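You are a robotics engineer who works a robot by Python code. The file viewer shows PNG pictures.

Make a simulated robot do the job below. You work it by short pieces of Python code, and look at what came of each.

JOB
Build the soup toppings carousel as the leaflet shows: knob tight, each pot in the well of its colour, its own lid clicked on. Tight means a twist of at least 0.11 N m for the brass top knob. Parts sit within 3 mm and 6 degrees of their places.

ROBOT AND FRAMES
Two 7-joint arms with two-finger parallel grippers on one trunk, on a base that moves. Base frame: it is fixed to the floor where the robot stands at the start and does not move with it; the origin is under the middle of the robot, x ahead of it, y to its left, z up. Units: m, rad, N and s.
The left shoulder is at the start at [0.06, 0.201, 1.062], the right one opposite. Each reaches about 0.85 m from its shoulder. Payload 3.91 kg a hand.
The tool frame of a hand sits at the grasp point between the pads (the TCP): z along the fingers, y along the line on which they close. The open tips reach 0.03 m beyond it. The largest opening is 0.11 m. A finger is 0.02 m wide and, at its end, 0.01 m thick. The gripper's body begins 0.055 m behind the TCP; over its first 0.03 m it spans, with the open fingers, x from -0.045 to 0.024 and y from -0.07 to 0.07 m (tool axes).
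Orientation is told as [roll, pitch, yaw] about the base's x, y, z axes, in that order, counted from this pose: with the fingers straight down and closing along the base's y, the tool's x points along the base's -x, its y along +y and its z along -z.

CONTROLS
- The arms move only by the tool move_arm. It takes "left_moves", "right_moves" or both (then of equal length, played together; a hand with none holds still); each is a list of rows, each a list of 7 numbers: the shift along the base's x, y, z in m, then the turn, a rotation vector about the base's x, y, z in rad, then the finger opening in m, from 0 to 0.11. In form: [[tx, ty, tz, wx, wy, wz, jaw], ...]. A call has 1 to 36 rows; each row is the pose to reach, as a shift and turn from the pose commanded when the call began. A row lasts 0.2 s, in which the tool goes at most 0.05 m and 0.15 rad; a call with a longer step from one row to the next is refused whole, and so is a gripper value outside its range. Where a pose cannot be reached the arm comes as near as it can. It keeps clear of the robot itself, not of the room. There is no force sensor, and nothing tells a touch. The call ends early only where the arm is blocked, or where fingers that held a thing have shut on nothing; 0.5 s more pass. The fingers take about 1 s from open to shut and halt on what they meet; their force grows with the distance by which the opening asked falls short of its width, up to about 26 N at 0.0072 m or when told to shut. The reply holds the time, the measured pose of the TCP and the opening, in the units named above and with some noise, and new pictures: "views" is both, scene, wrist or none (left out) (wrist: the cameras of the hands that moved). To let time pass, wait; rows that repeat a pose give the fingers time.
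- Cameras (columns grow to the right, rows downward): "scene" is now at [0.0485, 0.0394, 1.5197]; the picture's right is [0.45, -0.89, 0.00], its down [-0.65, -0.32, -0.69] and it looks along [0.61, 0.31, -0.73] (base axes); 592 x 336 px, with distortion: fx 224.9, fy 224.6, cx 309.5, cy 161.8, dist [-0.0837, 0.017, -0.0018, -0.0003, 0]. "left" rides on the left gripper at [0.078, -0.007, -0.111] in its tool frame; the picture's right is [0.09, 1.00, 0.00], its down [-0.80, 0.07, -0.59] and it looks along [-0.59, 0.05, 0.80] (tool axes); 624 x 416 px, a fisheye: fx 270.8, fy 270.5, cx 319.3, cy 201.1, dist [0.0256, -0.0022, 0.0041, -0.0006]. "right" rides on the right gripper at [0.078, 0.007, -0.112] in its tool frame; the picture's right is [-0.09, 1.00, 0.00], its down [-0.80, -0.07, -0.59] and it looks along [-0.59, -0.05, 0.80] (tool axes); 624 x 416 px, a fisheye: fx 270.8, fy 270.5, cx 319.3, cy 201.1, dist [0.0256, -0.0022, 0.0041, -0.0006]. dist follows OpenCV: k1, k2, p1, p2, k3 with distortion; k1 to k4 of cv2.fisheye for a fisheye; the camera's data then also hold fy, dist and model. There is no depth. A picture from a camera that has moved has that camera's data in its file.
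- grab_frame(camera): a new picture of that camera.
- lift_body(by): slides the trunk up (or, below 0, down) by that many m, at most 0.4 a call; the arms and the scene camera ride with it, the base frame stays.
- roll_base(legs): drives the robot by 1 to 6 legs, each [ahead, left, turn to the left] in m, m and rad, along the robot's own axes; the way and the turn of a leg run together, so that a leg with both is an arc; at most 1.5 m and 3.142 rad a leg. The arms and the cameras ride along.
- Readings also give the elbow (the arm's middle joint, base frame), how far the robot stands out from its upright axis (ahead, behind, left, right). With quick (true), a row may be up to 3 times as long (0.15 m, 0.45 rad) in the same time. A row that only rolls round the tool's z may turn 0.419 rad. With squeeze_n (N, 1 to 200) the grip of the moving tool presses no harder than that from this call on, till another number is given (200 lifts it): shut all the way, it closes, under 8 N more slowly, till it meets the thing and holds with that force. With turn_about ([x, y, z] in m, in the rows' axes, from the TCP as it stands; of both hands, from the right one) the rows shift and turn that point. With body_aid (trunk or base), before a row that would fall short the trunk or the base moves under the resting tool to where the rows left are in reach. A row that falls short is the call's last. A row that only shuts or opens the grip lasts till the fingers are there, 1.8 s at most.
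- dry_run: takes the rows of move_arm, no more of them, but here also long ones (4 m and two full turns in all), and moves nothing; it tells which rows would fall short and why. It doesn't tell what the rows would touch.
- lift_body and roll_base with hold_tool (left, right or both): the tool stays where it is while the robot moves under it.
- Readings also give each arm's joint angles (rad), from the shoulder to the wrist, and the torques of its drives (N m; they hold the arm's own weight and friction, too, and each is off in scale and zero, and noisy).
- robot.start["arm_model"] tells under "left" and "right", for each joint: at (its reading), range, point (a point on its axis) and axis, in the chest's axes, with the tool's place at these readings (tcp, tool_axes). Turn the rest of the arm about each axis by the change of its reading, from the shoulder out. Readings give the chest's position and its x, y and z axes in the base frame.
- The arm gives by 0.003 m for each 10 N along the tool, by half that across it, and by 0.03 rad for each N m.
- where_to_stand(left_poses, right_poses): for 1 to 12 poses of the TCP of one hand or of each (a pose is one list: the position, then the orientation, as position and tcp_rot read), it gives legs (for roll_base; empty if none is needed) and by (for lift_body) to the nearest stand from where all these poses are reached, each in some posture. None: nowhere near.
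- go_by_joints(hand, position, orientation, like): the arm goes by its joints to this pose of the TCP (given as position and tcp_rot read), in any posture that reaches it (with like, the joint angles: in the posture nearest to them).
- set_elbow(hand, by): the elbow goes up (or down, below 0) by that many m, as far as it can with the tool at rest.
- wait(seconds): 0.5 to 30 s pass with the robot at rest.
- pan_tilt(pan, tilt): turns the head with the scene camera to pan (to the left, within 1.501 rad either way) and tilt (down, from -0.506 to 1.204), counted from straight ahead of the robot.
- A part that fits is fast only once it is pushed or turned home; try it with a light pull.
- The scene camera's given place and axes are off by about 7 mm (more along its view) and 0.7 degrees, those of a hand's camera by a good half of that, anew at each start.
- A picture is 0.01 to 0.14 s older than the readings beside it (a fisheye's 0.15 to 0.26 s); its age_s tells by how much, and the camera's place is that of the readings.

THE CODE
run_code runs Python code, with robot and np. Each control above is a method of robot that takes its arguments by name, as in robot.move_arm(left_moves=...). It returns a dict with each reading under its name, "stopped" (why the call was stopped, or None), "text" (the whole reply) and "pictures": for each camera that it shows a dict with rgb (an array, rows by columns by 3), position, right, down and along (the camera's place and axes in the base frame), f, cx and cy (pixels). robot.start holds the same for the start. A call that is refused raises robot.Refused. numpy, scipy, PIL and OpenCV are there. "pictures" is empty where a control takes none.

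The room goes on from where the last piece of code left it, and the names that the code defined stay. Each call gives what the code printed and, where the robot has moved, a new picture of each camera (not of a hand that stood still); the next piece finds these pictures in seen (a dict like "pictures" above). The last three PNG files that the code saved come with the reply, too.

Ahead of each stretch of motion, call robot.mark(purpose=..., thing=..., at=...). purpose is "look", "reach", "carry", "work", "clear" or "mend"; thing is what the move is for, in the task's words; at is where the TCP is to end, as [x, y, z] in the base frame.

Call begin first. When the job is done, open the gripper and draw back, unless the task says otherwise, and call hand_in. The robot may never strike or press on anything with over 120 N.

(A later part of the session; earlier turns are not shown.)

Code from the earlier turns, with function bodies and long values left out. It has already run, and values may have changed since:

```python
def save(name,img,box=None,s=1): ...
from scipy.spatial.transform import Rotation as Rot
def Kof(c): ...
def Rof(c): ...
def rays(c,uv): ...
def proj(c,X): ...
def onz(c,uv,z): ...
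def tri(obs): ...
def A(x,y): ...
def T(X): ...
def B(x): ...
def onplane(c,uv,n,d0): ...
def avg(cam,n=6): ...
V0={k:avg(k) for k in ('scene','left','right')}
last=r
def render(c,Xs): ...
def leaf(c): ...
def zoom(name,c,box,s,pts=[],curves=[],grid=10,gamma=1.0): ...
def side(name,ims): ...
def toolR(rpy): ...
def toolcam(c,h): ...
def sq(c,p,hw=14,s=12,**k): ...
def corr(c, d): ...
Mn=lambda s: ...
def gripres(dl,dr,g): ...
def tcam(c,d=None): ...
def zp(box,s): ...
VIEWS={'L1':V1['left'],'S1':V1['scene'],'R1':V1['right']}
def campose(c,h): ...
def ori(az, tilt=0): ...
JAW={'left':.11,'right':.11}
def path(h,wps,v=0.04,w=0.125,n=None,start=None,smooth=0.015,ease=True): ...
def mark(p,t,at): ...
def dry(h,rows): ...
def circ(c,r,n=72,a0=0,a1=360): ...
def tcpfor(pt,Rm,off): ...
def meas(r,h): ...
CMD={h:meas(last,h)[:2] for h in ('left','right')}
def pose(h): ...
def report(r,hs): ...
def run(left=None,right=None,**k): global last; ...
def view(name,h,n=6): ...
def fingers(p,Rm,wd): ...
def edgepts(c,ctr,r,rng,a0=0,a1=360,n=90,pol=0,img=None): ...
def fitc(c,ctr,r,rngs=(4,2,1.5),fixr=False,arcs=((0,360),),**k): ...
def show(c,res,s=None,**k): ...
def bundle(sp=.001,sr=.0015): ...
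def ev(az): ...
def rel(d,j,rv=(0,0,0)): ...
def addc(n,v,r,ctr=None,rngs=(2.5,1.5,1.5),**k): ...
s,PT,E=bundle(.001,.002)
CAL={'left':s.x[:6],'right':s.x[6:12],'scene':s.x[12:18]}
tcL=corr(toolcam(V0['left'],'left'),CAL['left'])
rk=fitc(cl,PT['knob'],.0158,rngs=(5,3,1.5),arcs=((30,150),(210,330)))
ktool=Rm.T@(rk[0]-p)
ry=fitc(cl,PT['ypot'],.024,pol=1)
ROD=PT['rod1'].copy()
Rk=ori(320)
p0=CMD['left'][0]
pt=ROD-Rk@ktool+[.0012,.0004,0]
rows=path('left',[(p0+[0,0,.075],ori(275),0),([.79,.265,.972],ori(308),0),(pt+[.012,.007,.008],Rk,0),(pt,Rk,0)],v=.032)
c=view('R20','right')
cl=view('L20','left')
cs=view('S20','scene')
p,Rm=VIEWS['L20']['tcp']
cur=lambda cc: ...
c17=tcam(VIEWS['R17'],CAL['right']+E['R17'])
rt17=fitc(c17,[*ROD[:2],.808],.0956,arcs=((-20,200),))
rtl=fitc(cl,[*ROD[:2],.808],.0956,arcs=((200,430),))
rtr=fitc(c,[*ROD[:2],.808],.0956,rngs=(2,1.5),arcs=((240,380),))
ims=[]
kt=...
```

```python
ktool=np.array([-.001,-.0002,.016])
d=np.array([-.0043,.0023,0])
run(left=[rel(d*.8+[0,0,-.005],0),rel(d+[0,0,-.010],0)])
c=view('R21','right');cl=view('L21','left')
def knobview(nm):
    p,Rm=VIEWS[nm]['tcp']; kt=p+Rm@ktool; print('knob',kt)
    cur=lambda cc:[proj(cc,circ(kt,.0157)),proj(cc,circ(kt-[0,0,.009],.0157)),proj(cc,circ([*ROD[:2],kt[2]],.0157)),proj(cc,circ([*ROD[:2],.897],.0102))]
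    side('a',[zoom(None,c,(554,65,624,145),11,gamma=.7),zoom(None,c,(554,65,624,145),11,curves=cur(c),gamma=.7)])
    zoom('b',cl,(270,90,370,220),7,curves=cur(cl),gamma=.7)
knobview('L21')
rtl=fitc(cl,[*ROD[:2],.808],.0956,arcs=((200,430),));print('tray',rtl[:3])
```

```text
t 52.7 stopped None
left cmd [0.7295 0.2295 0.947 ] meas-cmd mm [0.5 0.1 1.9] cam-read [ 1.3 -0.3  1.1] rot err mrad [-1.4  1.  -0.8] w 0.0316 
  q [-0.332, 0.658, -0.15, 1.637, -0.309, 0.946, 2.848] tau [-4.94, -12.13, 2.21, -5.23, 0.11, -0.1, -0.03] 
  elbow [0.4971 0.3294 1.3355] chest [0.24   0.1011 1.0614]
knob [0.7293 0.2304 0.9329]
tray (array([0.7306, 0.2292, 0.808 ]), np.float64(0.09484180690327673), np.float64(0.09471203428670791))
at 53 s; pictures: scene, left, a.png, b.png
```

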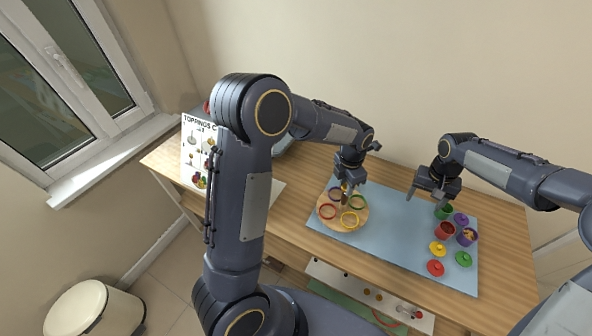

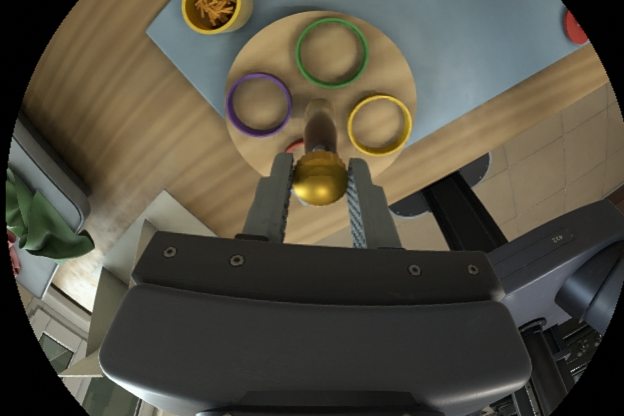

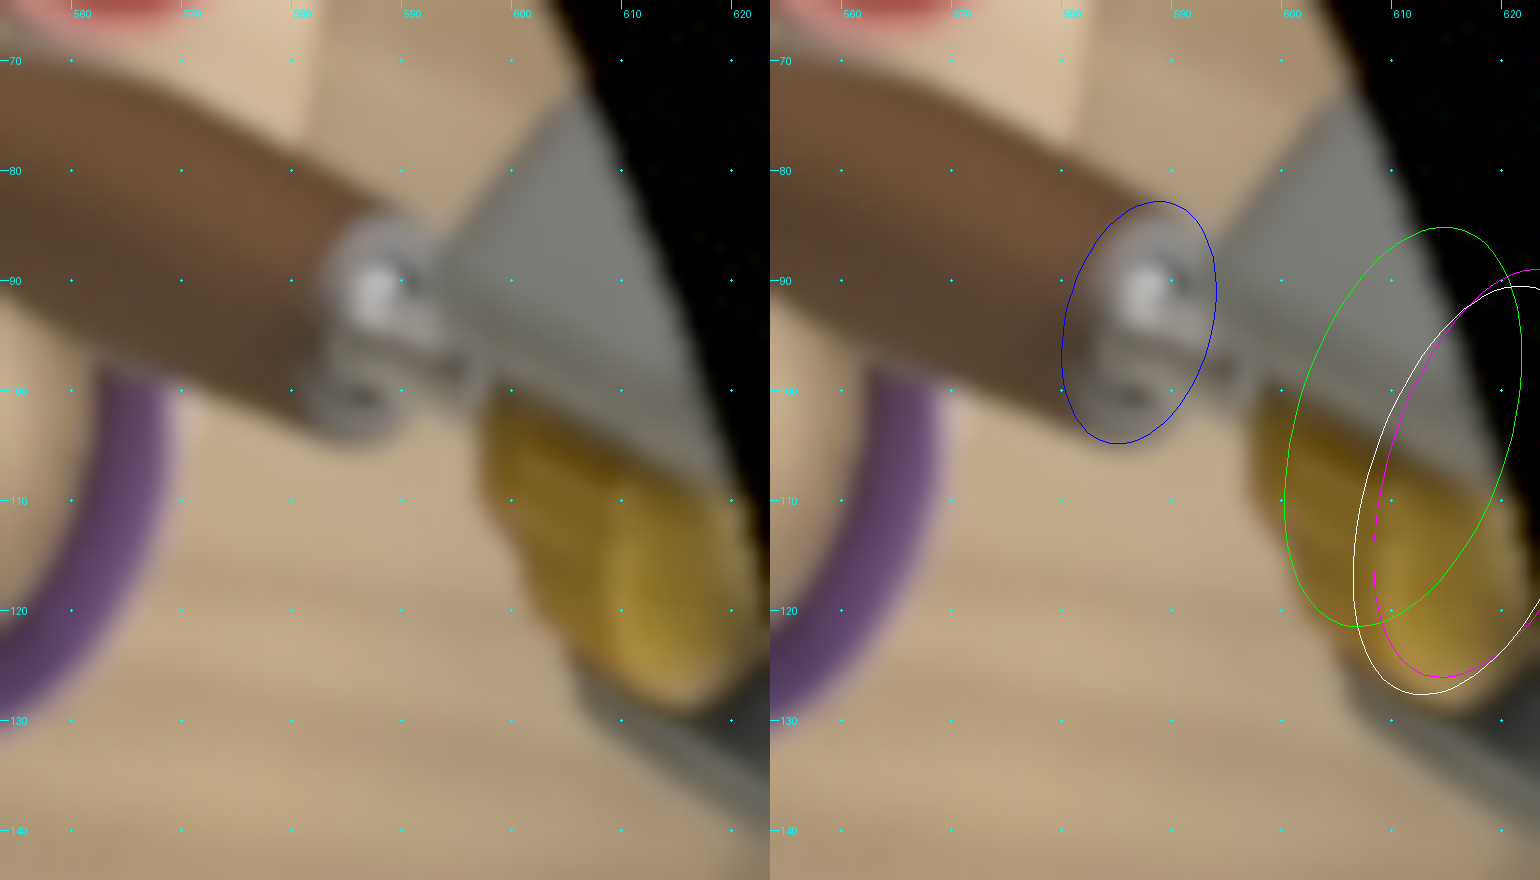

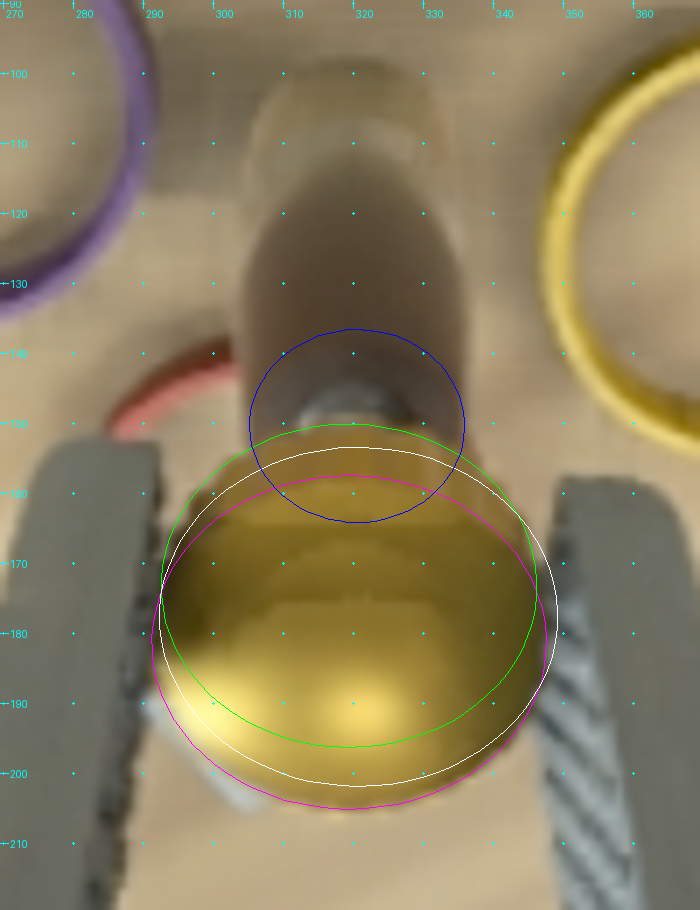

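```python
AM=robot.start['arm_model']
def jac(h,r):
    m=AM[h]; q=np.array(r[h+'_joint angles'])-m['at']; Pn=np.array(m['point']+[m['tcp']]); Ax=np.array(m['axis'],float)
    for i in range(7):
        Rr=Rot.from_rotvec(Ax[i]*q[i]).as_matrix(); Pn[i+1:]=(Pn[i+1:]-Pn[i])@Rr.T+Pn[i]; Ax[i+1:]=Ax[i+1:]@Rr.T
    return np.r_[np.cross(Ax,Pn[7]-Pn[:7]).T,Ax.T]
def force(h,ref,r=None):
    r=r or last; dt=np.array(r[h+'_joint torques'])-ref[h+'_joint torques']; J=jac(h,r); W=1/np.array([.6,.6,.4,.4,.15,.15,.05])
    F=np.linalg.lstsq(-(J[:3].T*W[:,None])[:6],(dt*W)[:6],rcond=None)[0]; print('force on hand',F.round(1),'dtau7',round(dt[6],2)); return F
ref=last
run(left=[rel([0,0,-.004],0),rel([0,0,-.0075],0),rel([0,0,-.009],0)])
force('left',ref)
c=view('R22','right');cl=view('L22','left');knobview('L22')
```

```text
t 53.6 stopped None
left cmd [0.7295 0.2295 0.938 ] meas-cmd mm [ 1.1 -1.9  1.4] cam-read [ 0.7 -0.7 -0.1] rot err mrad [-4.3 -4.2 -0.1] w 0.0316 
  q [-0.33, 0.674, -0.154, 1.648, -0.309, 0.918, 2.85] tau [-4.82, -11.7, 1.54, -3.53, 0.09, 0.64, -0.02] 
  elbow [0.4967 0.3289 1.3328] chest [0.2404 0.101  1.0614]
force on hand [ 3.5 -1.5  0.6] dtau7 0.01
knob [0.7301 0.2284 0.9234]
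at 54 s; pictures: scene, left, a.png, b.png
```

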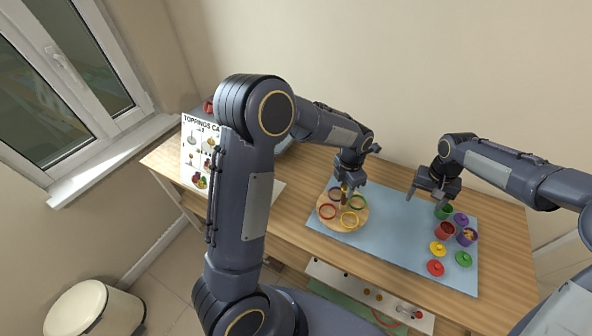

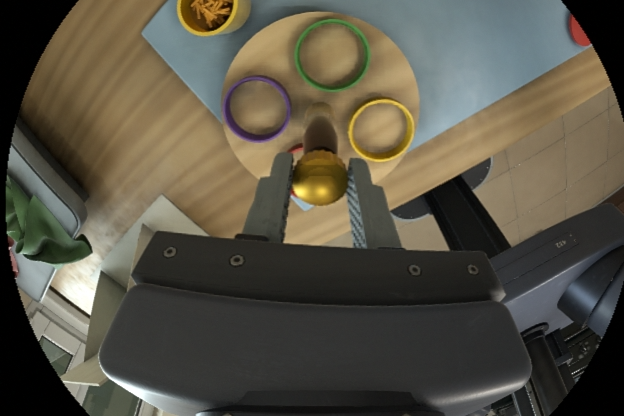

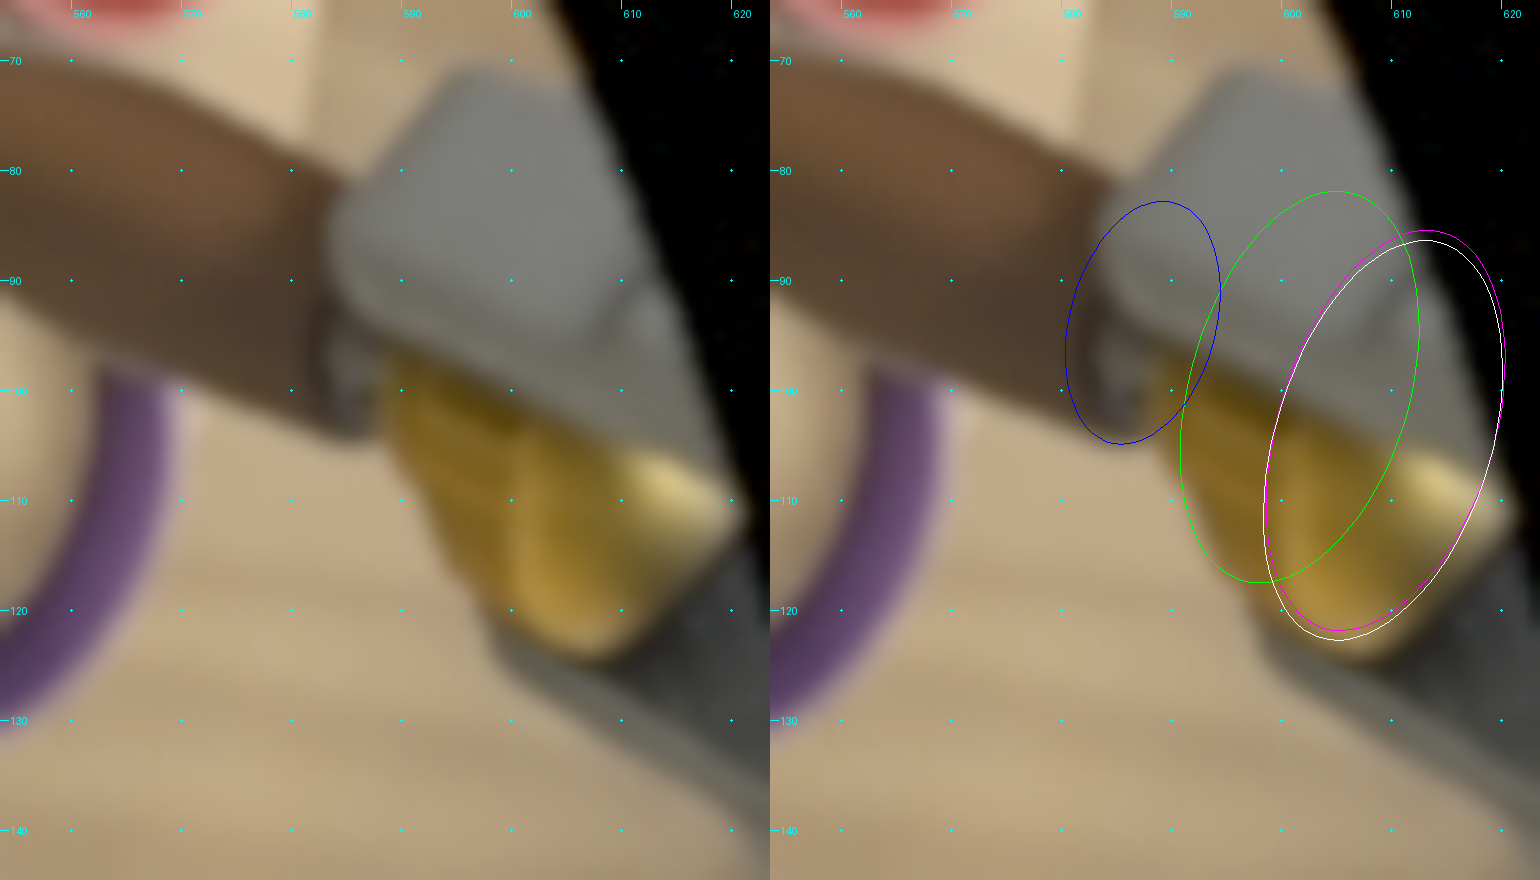

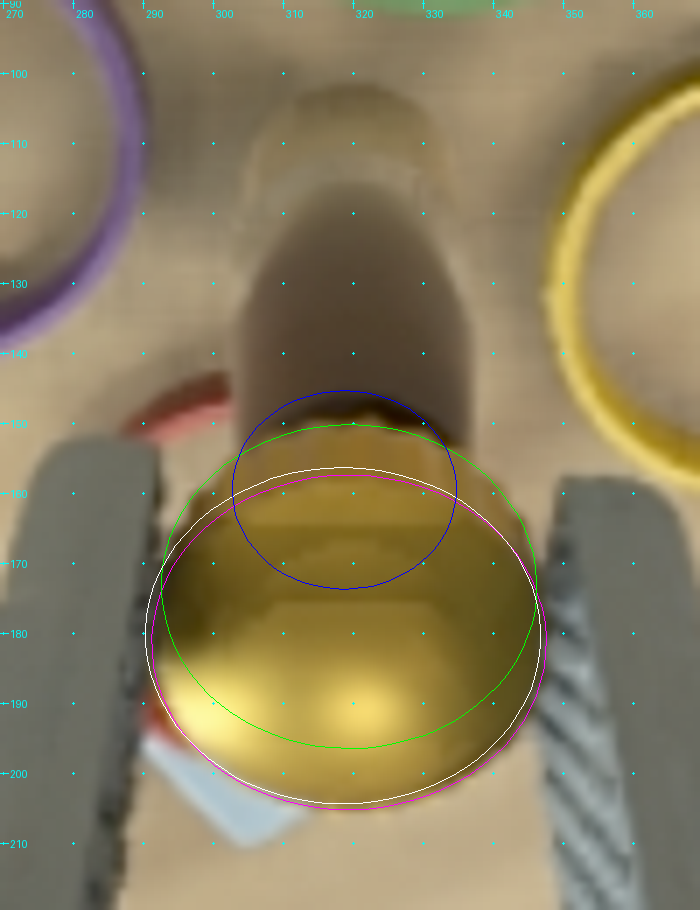

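```python
mark('work','brass top knob',CMD['left'][0]-[0,0,.007])
d=np.array([.0006,-.0005,0])
run(left=[rel(d+[0,0,-.003],0),rel(d+[0,0,-.005],0)])
force('left',ref)
c=view('R23','right');cl=view('L23','left');knobview('L23');print(last['text'])
```

```text
t 54.4 stopped None
left cmd [0.7301 0.229  0.933 ] meas-cmd mm [ 0.3 -1.   5.6] cam-read [ 0.8 -0.3  1.6] rot err mrad [-4.3 -4.6  0.3] w 0.0316 
  q [-0.33, 0.677, -0.155, 1.646, -0.309, 0.913, 2.85] tau [-3.9, -9.18, 1.39, -1.89, 0.23, 0.36, -0.01] 
  elbow [0.4984 0.329  1.3351] chest [0.2398 0.1009 1.0615]
force on hand [ 2.7 -0.4  7.8] dtau7 0.02
knob [0.7299 0.2287 0.9226]
t: 54.4
left_position: [0.5786, 0.5002, 0.9378]
left_tcp_rot: [0.0, 0.008, 2.854]
left_width: 0.0316
left_joint angles: [-0.33, 0.677, -0.155, 1.646, -0.309, 0.913, 2.85]
left_joint torques: [-3.9, -9.18, 1.39, -1.89, 0.23, 0.36, -0.01]
left_elbow: [0.3259, 0.5004, 1.3351]
right_position: [0.7061, 0.3038, 0.966]
right_tcp_rot: [0.001, 0.001, 0.409]
right_width: 0.0755
right_joint angles: [-0.169, 0.757, 0.162, 1.426, -0.497, 1.124, 0.546]
right_joint torques: [-6.39, -19.23, 3.01, -4.13, 0.11, -0.02, 0.03]
right_elbow: [0.5419, 0.0728, 1.308]
left joints allow a turn about the tool's z of: [6.283, -1.222]
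trunk travel left (down, up): [-0.506, 0.084]
robot x, y, heading: [0.1792, 0.1896, 0.404]
stands out: [0.584, 0.287, 0.291, 0.321]
chest position: [0.1797, 0.1881, 1.0615]
chest axes: [[0.9184, 0.3956, -0.0022], [-0.3956, 0.9184, 0.0001], [0.0021, 0.0008, 1.0]]
head pan, tilt: [0.463, 0.812]
at 54 s; pictures: scene, a.png, b.png
```

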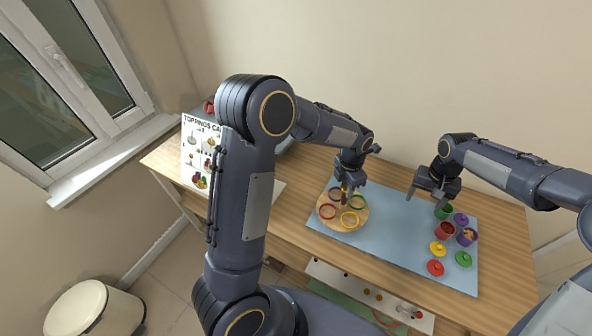

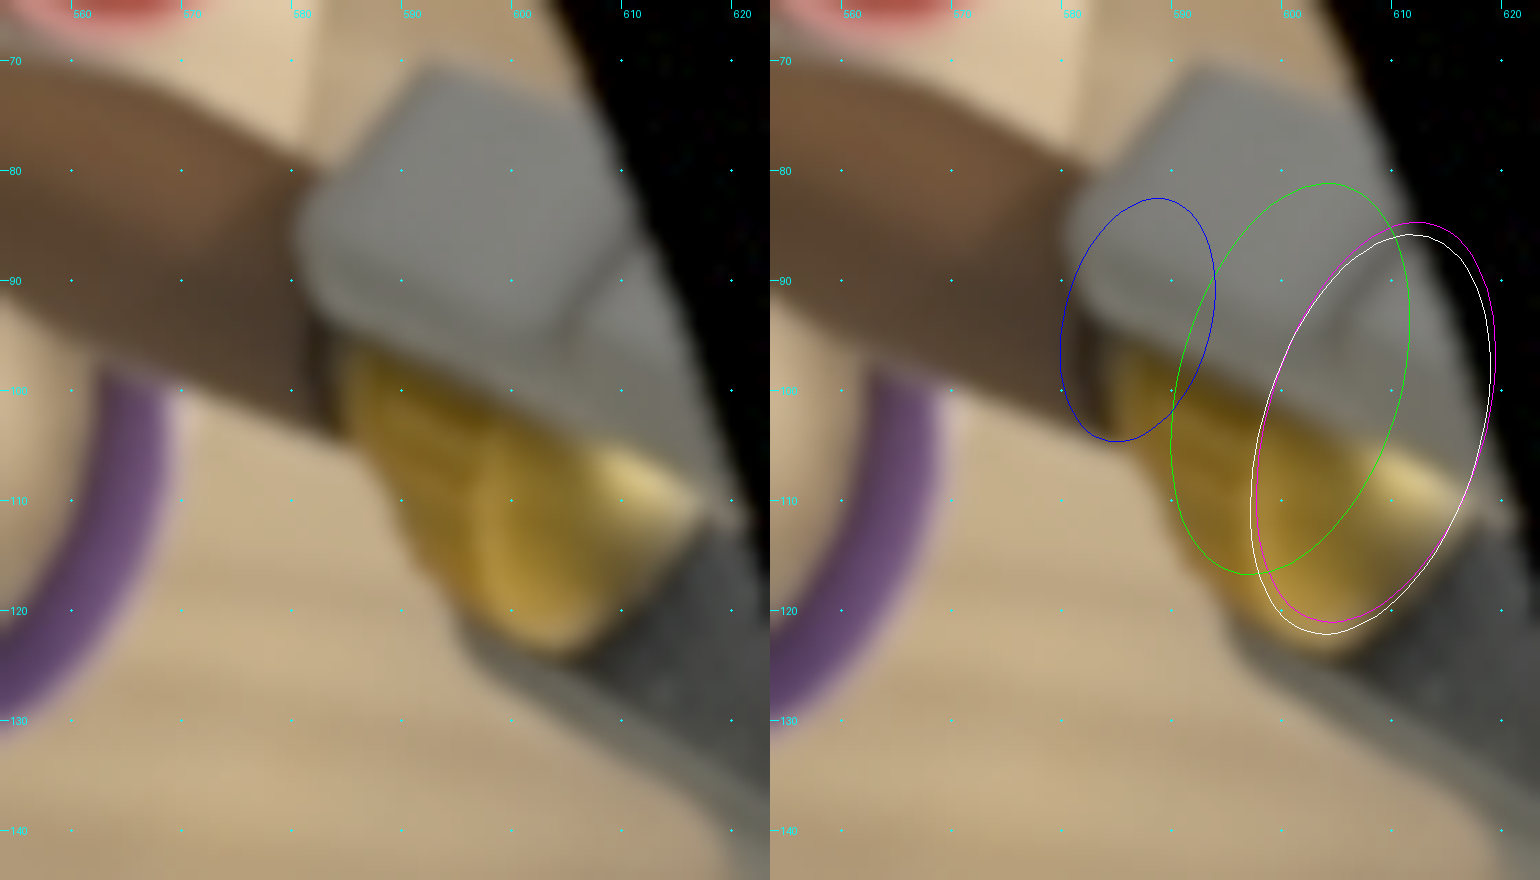

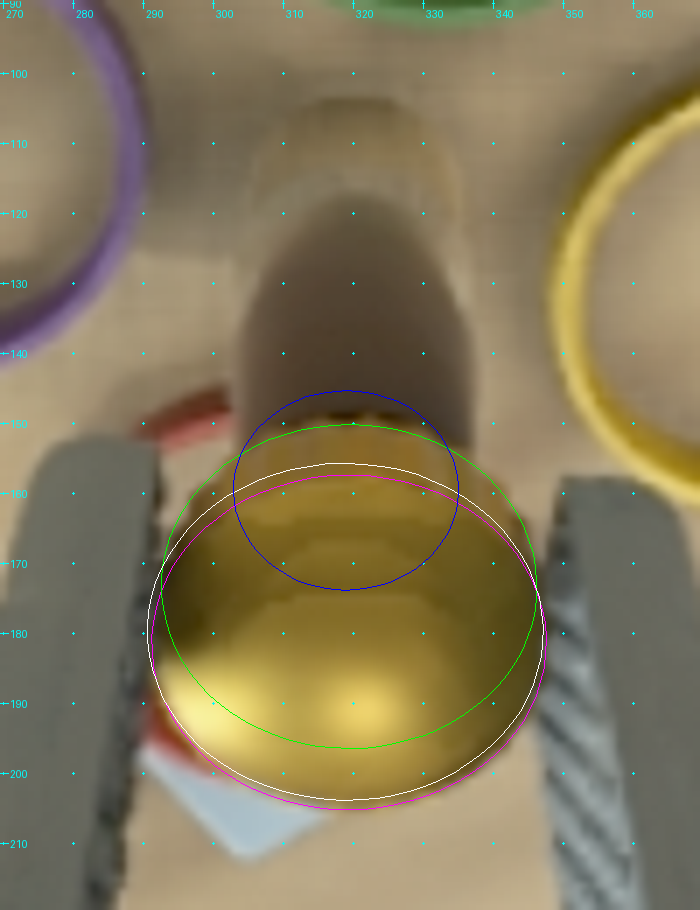

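```python
def twist(ang,n,dz=0,off=None):
    p,Rm=CMD['left']; o=Rm@(ktool*[1,1,0] if off is None else off)
    rows=[]
    for i in range(1,n+1):
        a=-ang*i/n; sh=o-Rot.from_rotvec([0,0,a]).apply(o)+[0,0,dz*i/n]; rows.append(rel(sh,JAW['left'],(0,0,a)))
    try: return run(left=rows)
    except robot.Refused as e:
        print('refused',e); return run(left=[[0.,0.,0.]+q[3:] for q in rows])
def trayang(cc):
    out=[]
    for n in ('g',):
        rs=fitc(cc,WELL[n],.030,rngs=(3,2),arcs=((0,360),)); d=rs[0]-ROD; out.append(np.degrees(np.arctan2(d[1],d[0])))
    return np.round(out,1)
WELL={n:np.r_[(ROD+.058*ev(a))[:2],.819] for n,a in (('p',43),('r',133),('y',223),('g',313))}
print(trayang(c))
twist(np.pi,9,-.001)
force('left',ref)
c=view('R24','right');cl=view('L24','left');knobview('L24');print(trayang(c))
```

```text
[-44.2]
t 56.7 stopped None
left cmd [0.7288 0.2306 0.932 ] meas-cmd mm [ 1.1 -1.7  5. ] cam-read [-0.6  0.1 -0.4] rot err mrad [ -2.  -10.3   4.9] w 0.0316 
  q [0.15, 0.738, 0.532, 1.655, -0.799, 1.082, 0.066] tau [-3.51, -9.84, 2.78, -0.78, 0.39, 0.75, -0.1] 
  elbow [0.5235 0.4186 1.2902] chest [0.2399 0.1014 1.0634]
force on hand [ 6.  -0.   4.3] dtau7 -0.07
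knob [0.7308 0.2281 0.921 ]
[-44.6]
at 57 s; pictures: scene, left, a.png, b.png
```

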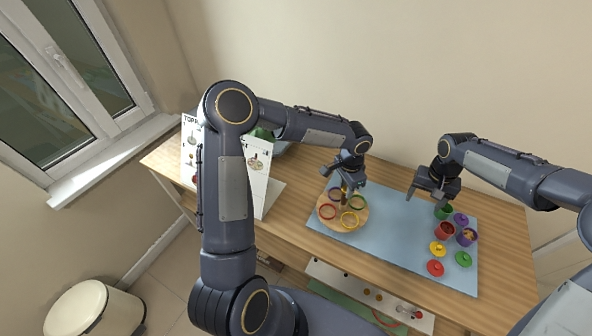

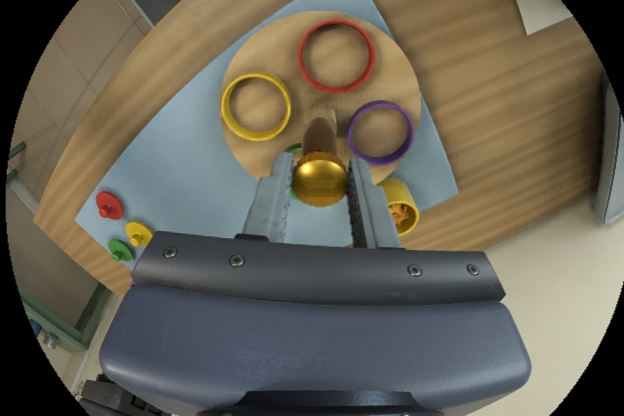

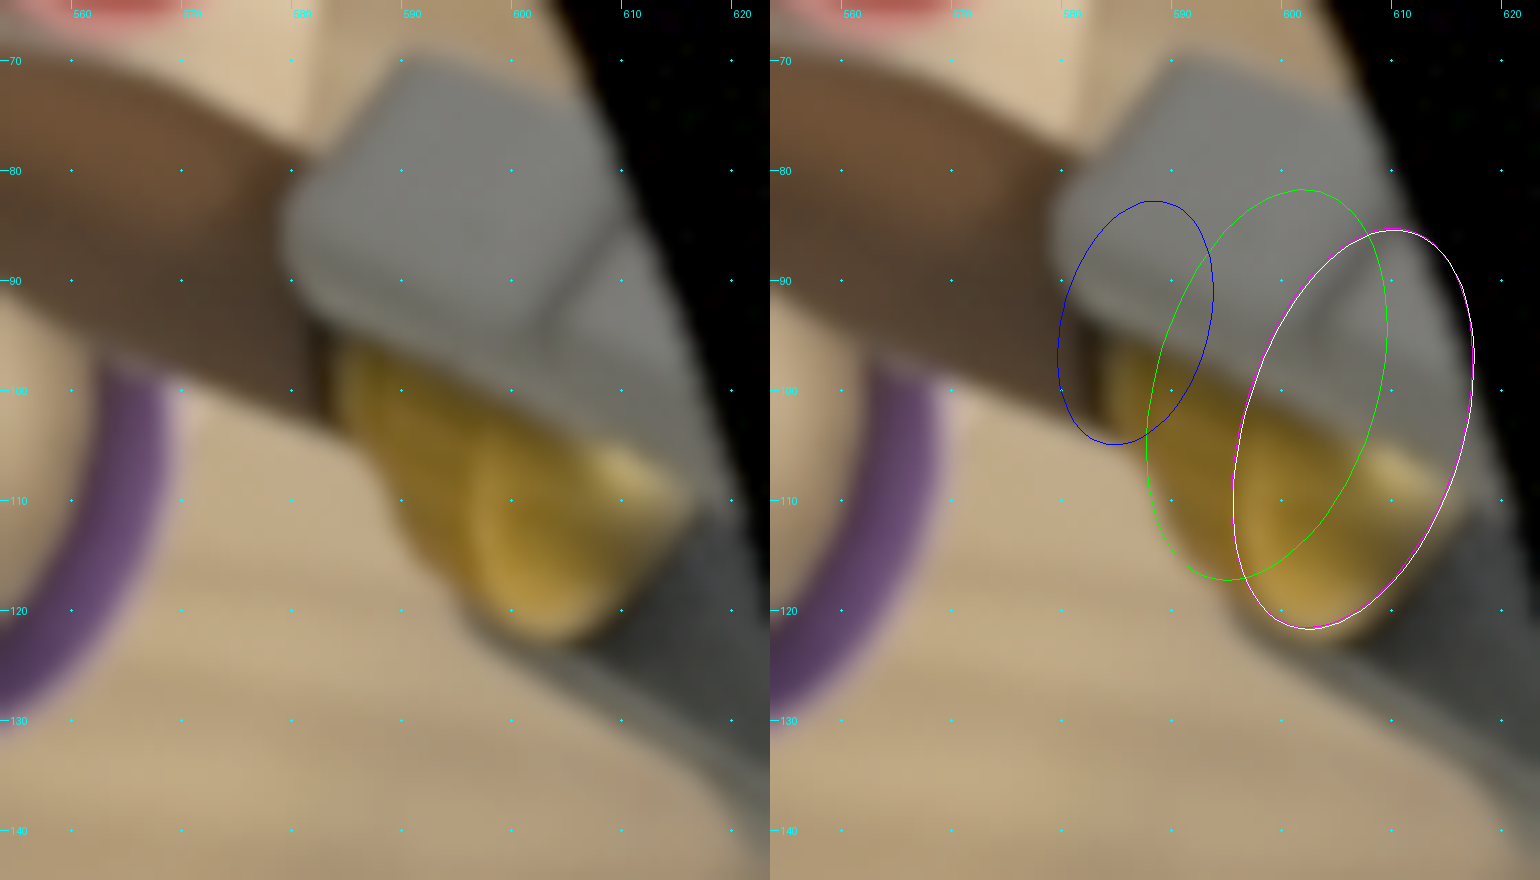

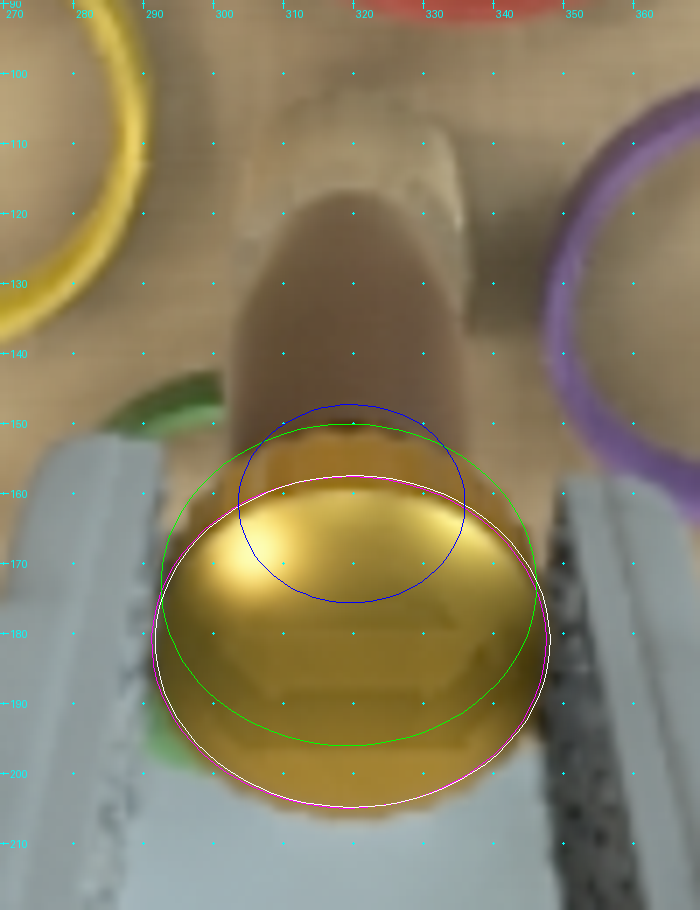

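```python
def twist(ang,n,d=(0,0,0)):
    p,Rm=CMD['left']; o=Rm@(ktool*[1,1,0]); rows=[]
    for i in range(1,n+1):
        a=-ang*i/n; sh=o-Rot.from_rotvec([0,0,a]).apply(o)+np.array(d)*[1,1,i/n]; rows.append(rel(sh,JAW['left'],(0,0,a)))
    return run(left=rows)
twist(1.9,5,(.0012,-.0005,-.0005))
force('left',ref)
c=view('R25','right');cl=view('L25','left');knobview('L25');print(trayang(c));print([l for l in last['text'].split('\n') if 'allow' in l])
```

```text
t 58.0 stopped None
left cmd [0.7316 0.2297 0.9315] meas-cmd mm [-1.  -1.   5.4] cam-read [1.4 0.5 0.7] rot err mrad [-6.6 -3.4  5.5] w 0.0316 
  q [0.349, 0.86, 0.857, 1.646, -1.016, 1.246, -1.707] tau [-3.17, -10.4, 3.35, -1.52, -0.05, 0.12, -0.09] 
  elbow [0.5397 0.4541 1.2369] chest [0.24   0.1007 1.0622]
force on hand [2.7 0.5 3.3] dtau7 -0.06
knob [0.7297 0.2282 0.9209]
[-45.1]
["left joints allow a turn about the tool's z of: [1.396, -6.283]"]
at 58 s; pictures: scene, left, a.png, b.png
```

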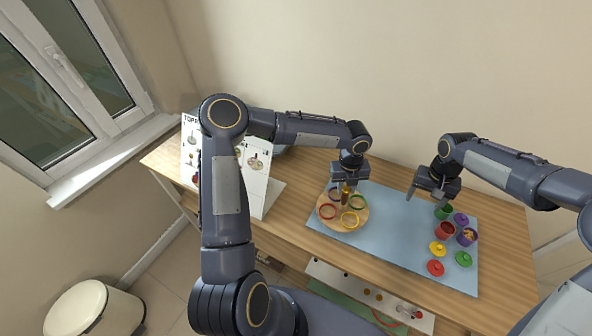

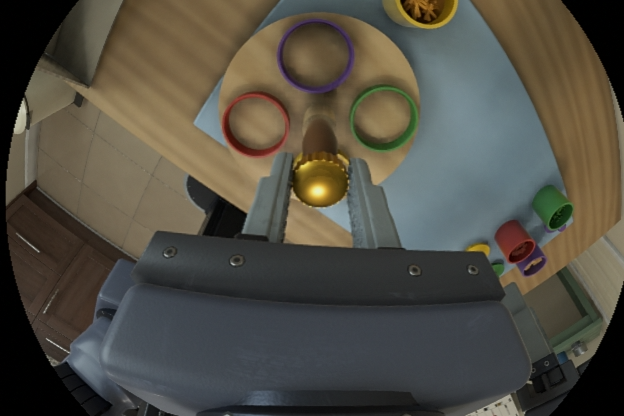

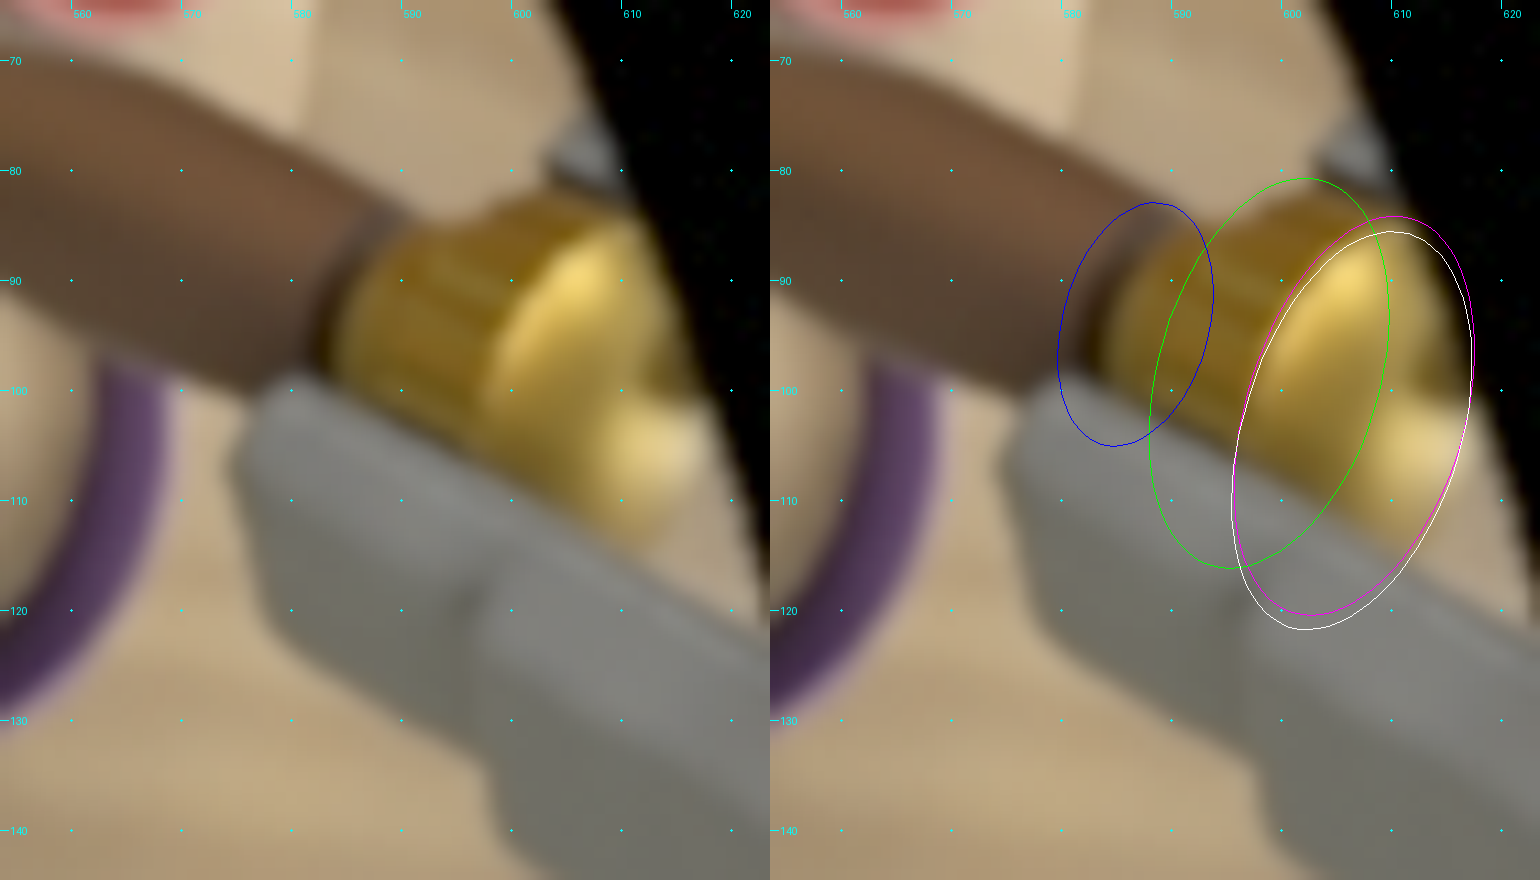

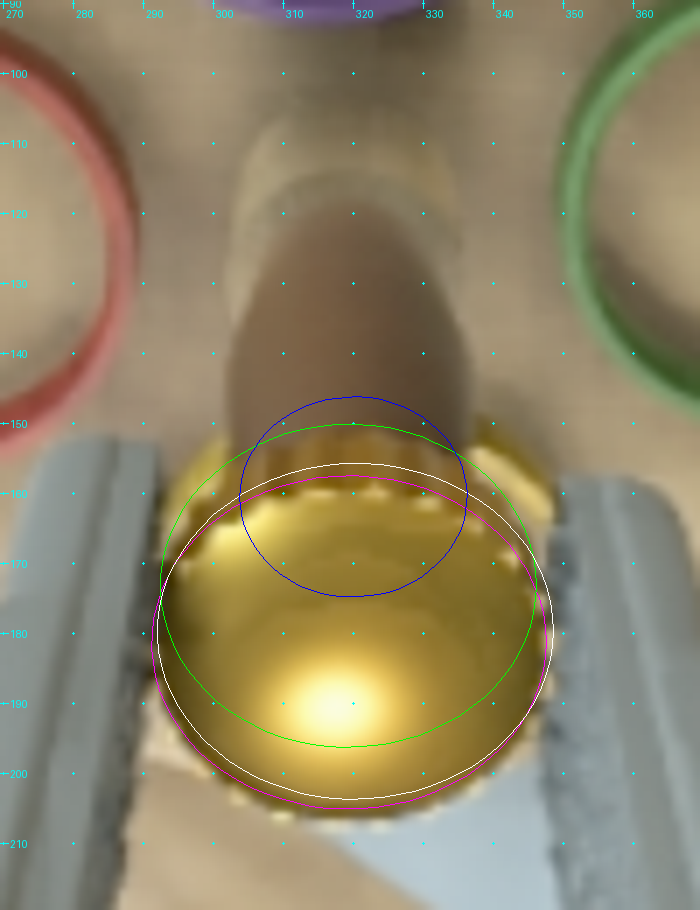

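```python
twist(1.2,4,(.0005,0,-.0003))
force('left',ref)
c=view('R26','right');cl=view('L26','left');print(trayang(c));print([l for l in last['text'].split('\n') if 'allow' in l])
side('a',[zoom(None,VIEWS[v],(574,75,624,135),10,gamma=.7) for v in ('R23','R24','R26')])
side('b',[zoom(None,VIEWS[v],(285,140,355,215),7,gamma=.7) for v in ('L23','L25','L26')])
```

```text
t 59.2 stopped None
left cmd [0.7318 0.2285 0.9312] meas-cmd mm [-0.7 -1.1  4.2] cam-read [-0.4  0.5  2.1] rot err mrad [ 1.  -0.9  4.5] w 0.0316 
  q [0.421, 0.951, 1.011, 1.641, -1.133, 1.354, -2.847] tau [-4.18, -11.1, 4.78, -2.04, 0.0, -0.4, -0.1] 
  elbow [0.5503 0.4743 1.2115] chest [0.2391 0.1012 1.0629]
force on hand [ 1.4  2.5 -0.2] dtau7 -0.07
[-45.2]
["left joints allow a turn about the tool's z of: [0.175, -6.283]"]
at 59 s; pictures: scene, left, a.png, b.png
```

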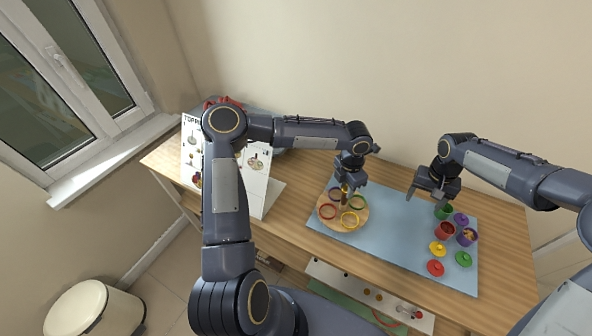

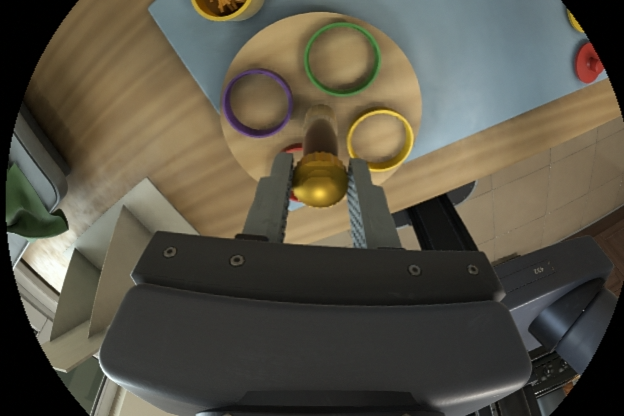

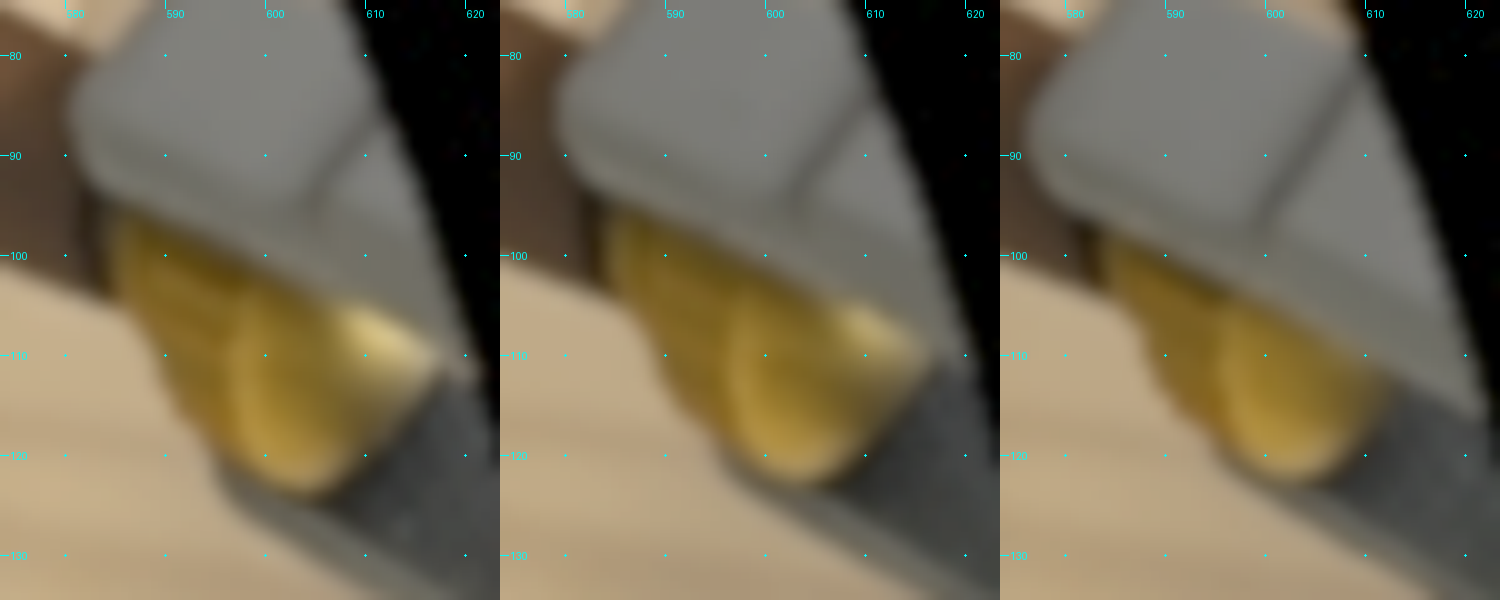

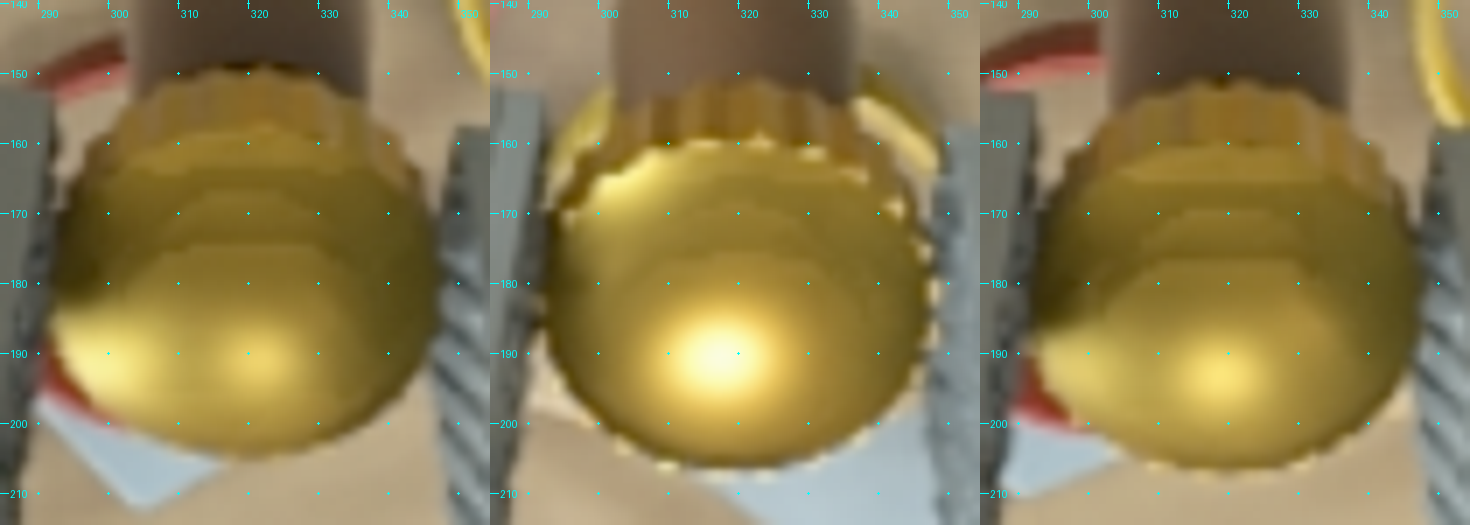

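```python
cl=view('L26b','left')
def matline(cc):
    a,b,d=PT['mat_nl'],PT['mat_nr'],PT['mat_fl']; e=b+d-a
    return proj(cc,np.concatenate([np.linspace(*q,30) for q in ((a,b),(b,e),(e,d),(d,a))]))
side('a',[zoom(None,tcam(VIEWS[v]),(120,0,624,260),2,curves=[matline(tcam(VIEWS[v]))],grid=0) for v in ('L23','L26b')])
side('b',[zoom(None,tcam(VIEWS[v]),(60,0,564,260),2,curves=[matline(tcam(VIEWS[v]))],grid=0) for v in ('L24','L25')])
for v in ('L23','L24','L25','L26'):
    x=VIEWS[v]['tcp'][1][:,0];print(v,np.degrees(np.arctan2(x[1],x[0])),VIEWS[v]['age_s'])
```

```text
L23 -39.98216559086395 0.207
L24 140.2793761192031 0.216
L25 31.453684553212636 0.205
L26 -37.36089464315294 0.21
at 59 s; pictures: none, as the robot has not moved
```

View /workdir/runs/start0/a.png

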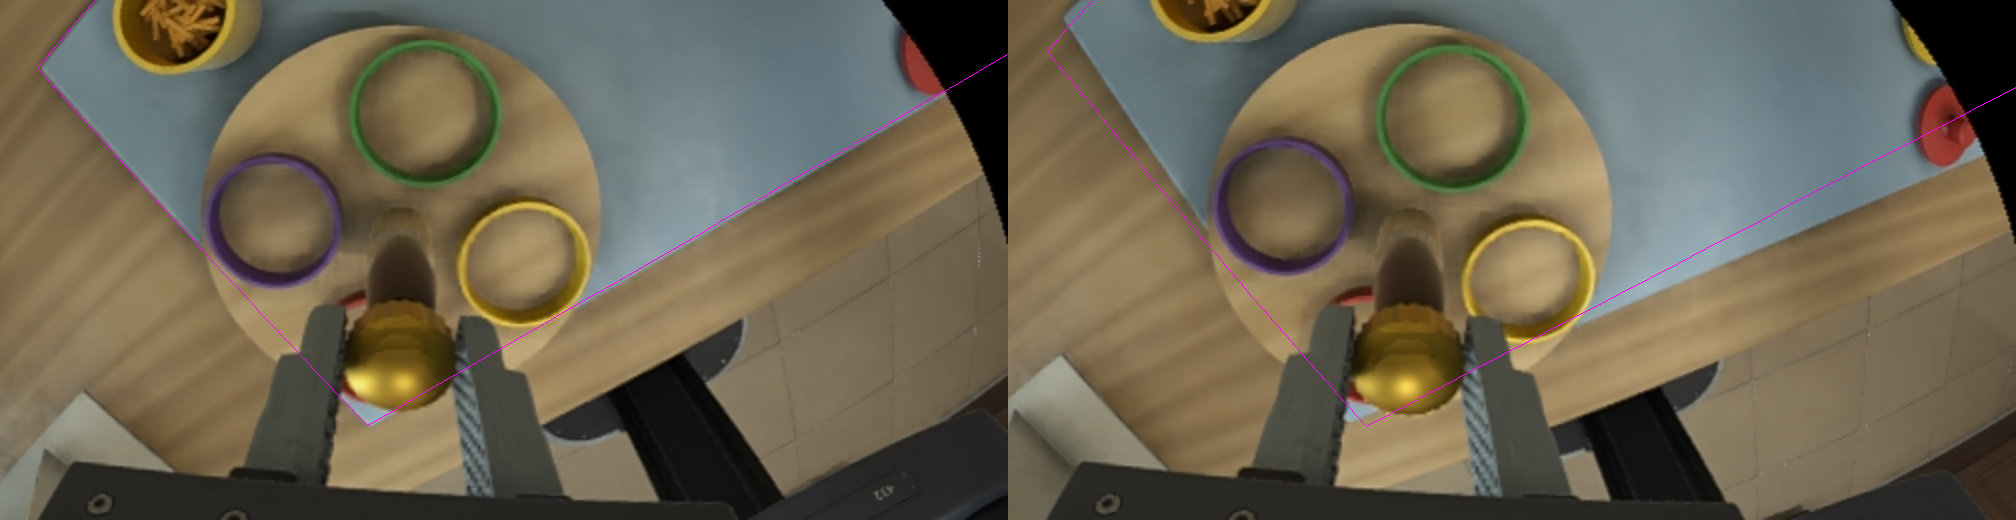

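View /workdir/runs/start0/b.png

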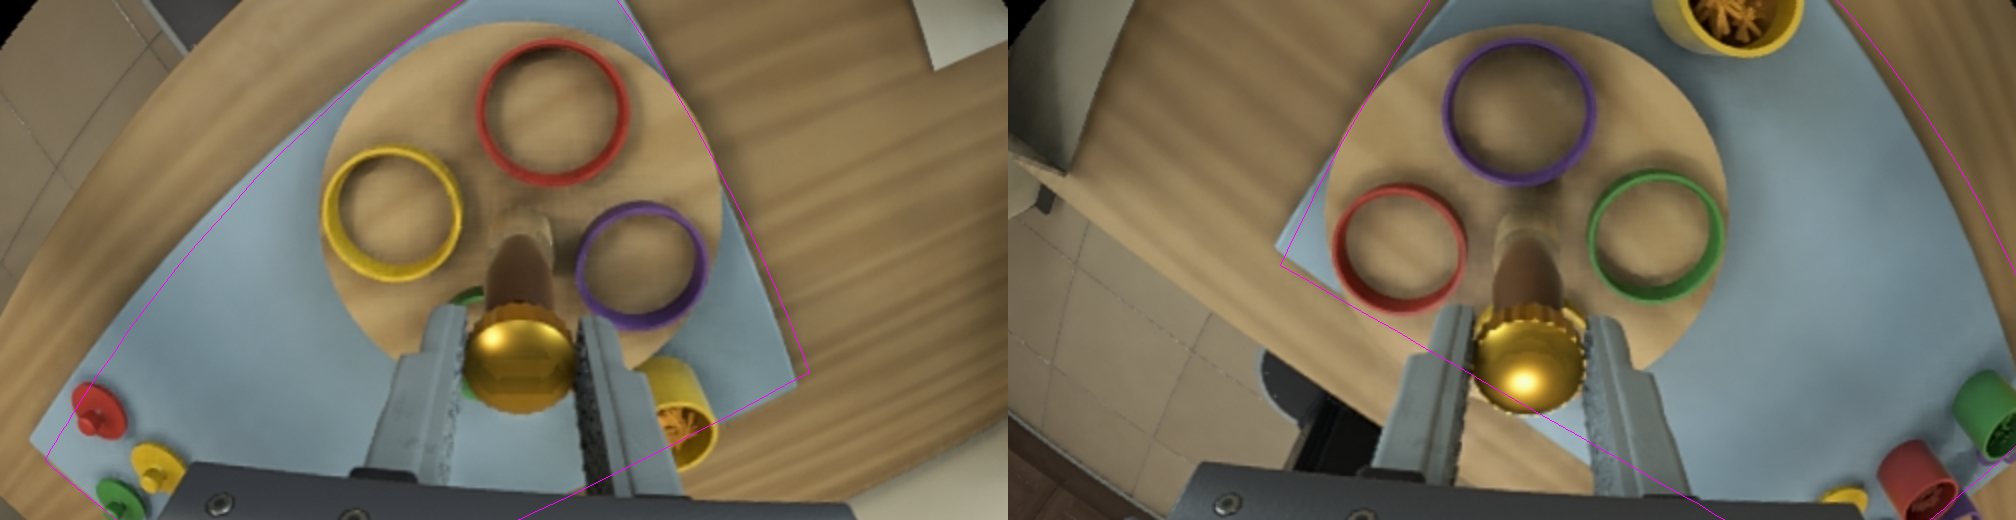

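```python
def twrows(ang,n,jaw,d=(0,0,0)):
    p,Rm=CMD['left']; o=Rm@(ktool*[1,1,0]); rows=[]
    for i in range(1,n+1):
        a=-ang*i/n; sh=o-Rot.from_rotvec([0,0,a]).apply(o)+np.array(d)*i/n; rows.append(rel(sh,jaw,(0,0,a)))
    return rows
rows=[rel([0,0,0],.044)]+twrows(-6.2,16,.044,(-.0005,-.0003,.0015))
dry('left',rows)
run(left=rows)
def settle(*hs):
    global last
    last=robot.wait(seconds=.5); report(last,hs)
ref=last
run(left=[rel([0,0,0],0)])
force('left',ref)
c=view('R27','right');cl=view('L27','left');print(trayang(c));print([l for l in last['text'].split('\n') if 'allow' in l])
side('a',[zoom(None,VIEWS[v],(574,75,624,135),10,gamma=.7) for v in ('R23','R26','R27')])
side('b',[zoom(None,VIEWS[v],(285,140,355,215),7,gamma=.7) for v in ('L23','L26','L27')])
```

```text
17 every row is in reach
t 63.3 stopped None
left cmd [0.7313 0.2282 0.9327] meas-cmd mm [ 0.3 -2.2  1.4] cam-read [0.8 1.3 0.6] rot err mrad [-3.4 -1.7  2.2] w 0.0437 
  q [-0.325, 0.689, -0.15, 1.644, -0.312, 0.908, 2.817] tau [-4.34, -11.99, 2.01, -5.03, 0.09, -0.04, -0.08] 
  elbow [0.5013 0.3278 1.3333] chest [0.2394 0.1006 1.0626]
t 64.5 stopped None
left cmd [0.7313 0.2282 0.9327] meas-cmd mm [ 0.5 -0.6  0.9] cam-read [ 0.9 -1.3  0.3] rot err mrad [-4.4  2.2  5. ] w 0.0319 
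  q [-0.323, 0.689, -0.15, 1.642, -0.311, 0.909, 2.815] tau [-6.27, -11.8, 2.54, -4.07, 0.42, 0.2, 0.03] 
  elbow [0.5013 0.3278 1.3333] chest [0.2409 0.1006 1.0626]
force on hand [ 2.2  1.7 -0.6] dtau7 0.11
[-45.2]
["left joints allow a turn about the tool's z of: [6.283, -1.222]"]
at 65 s; pictures: scene, left, a.png, b.png
```

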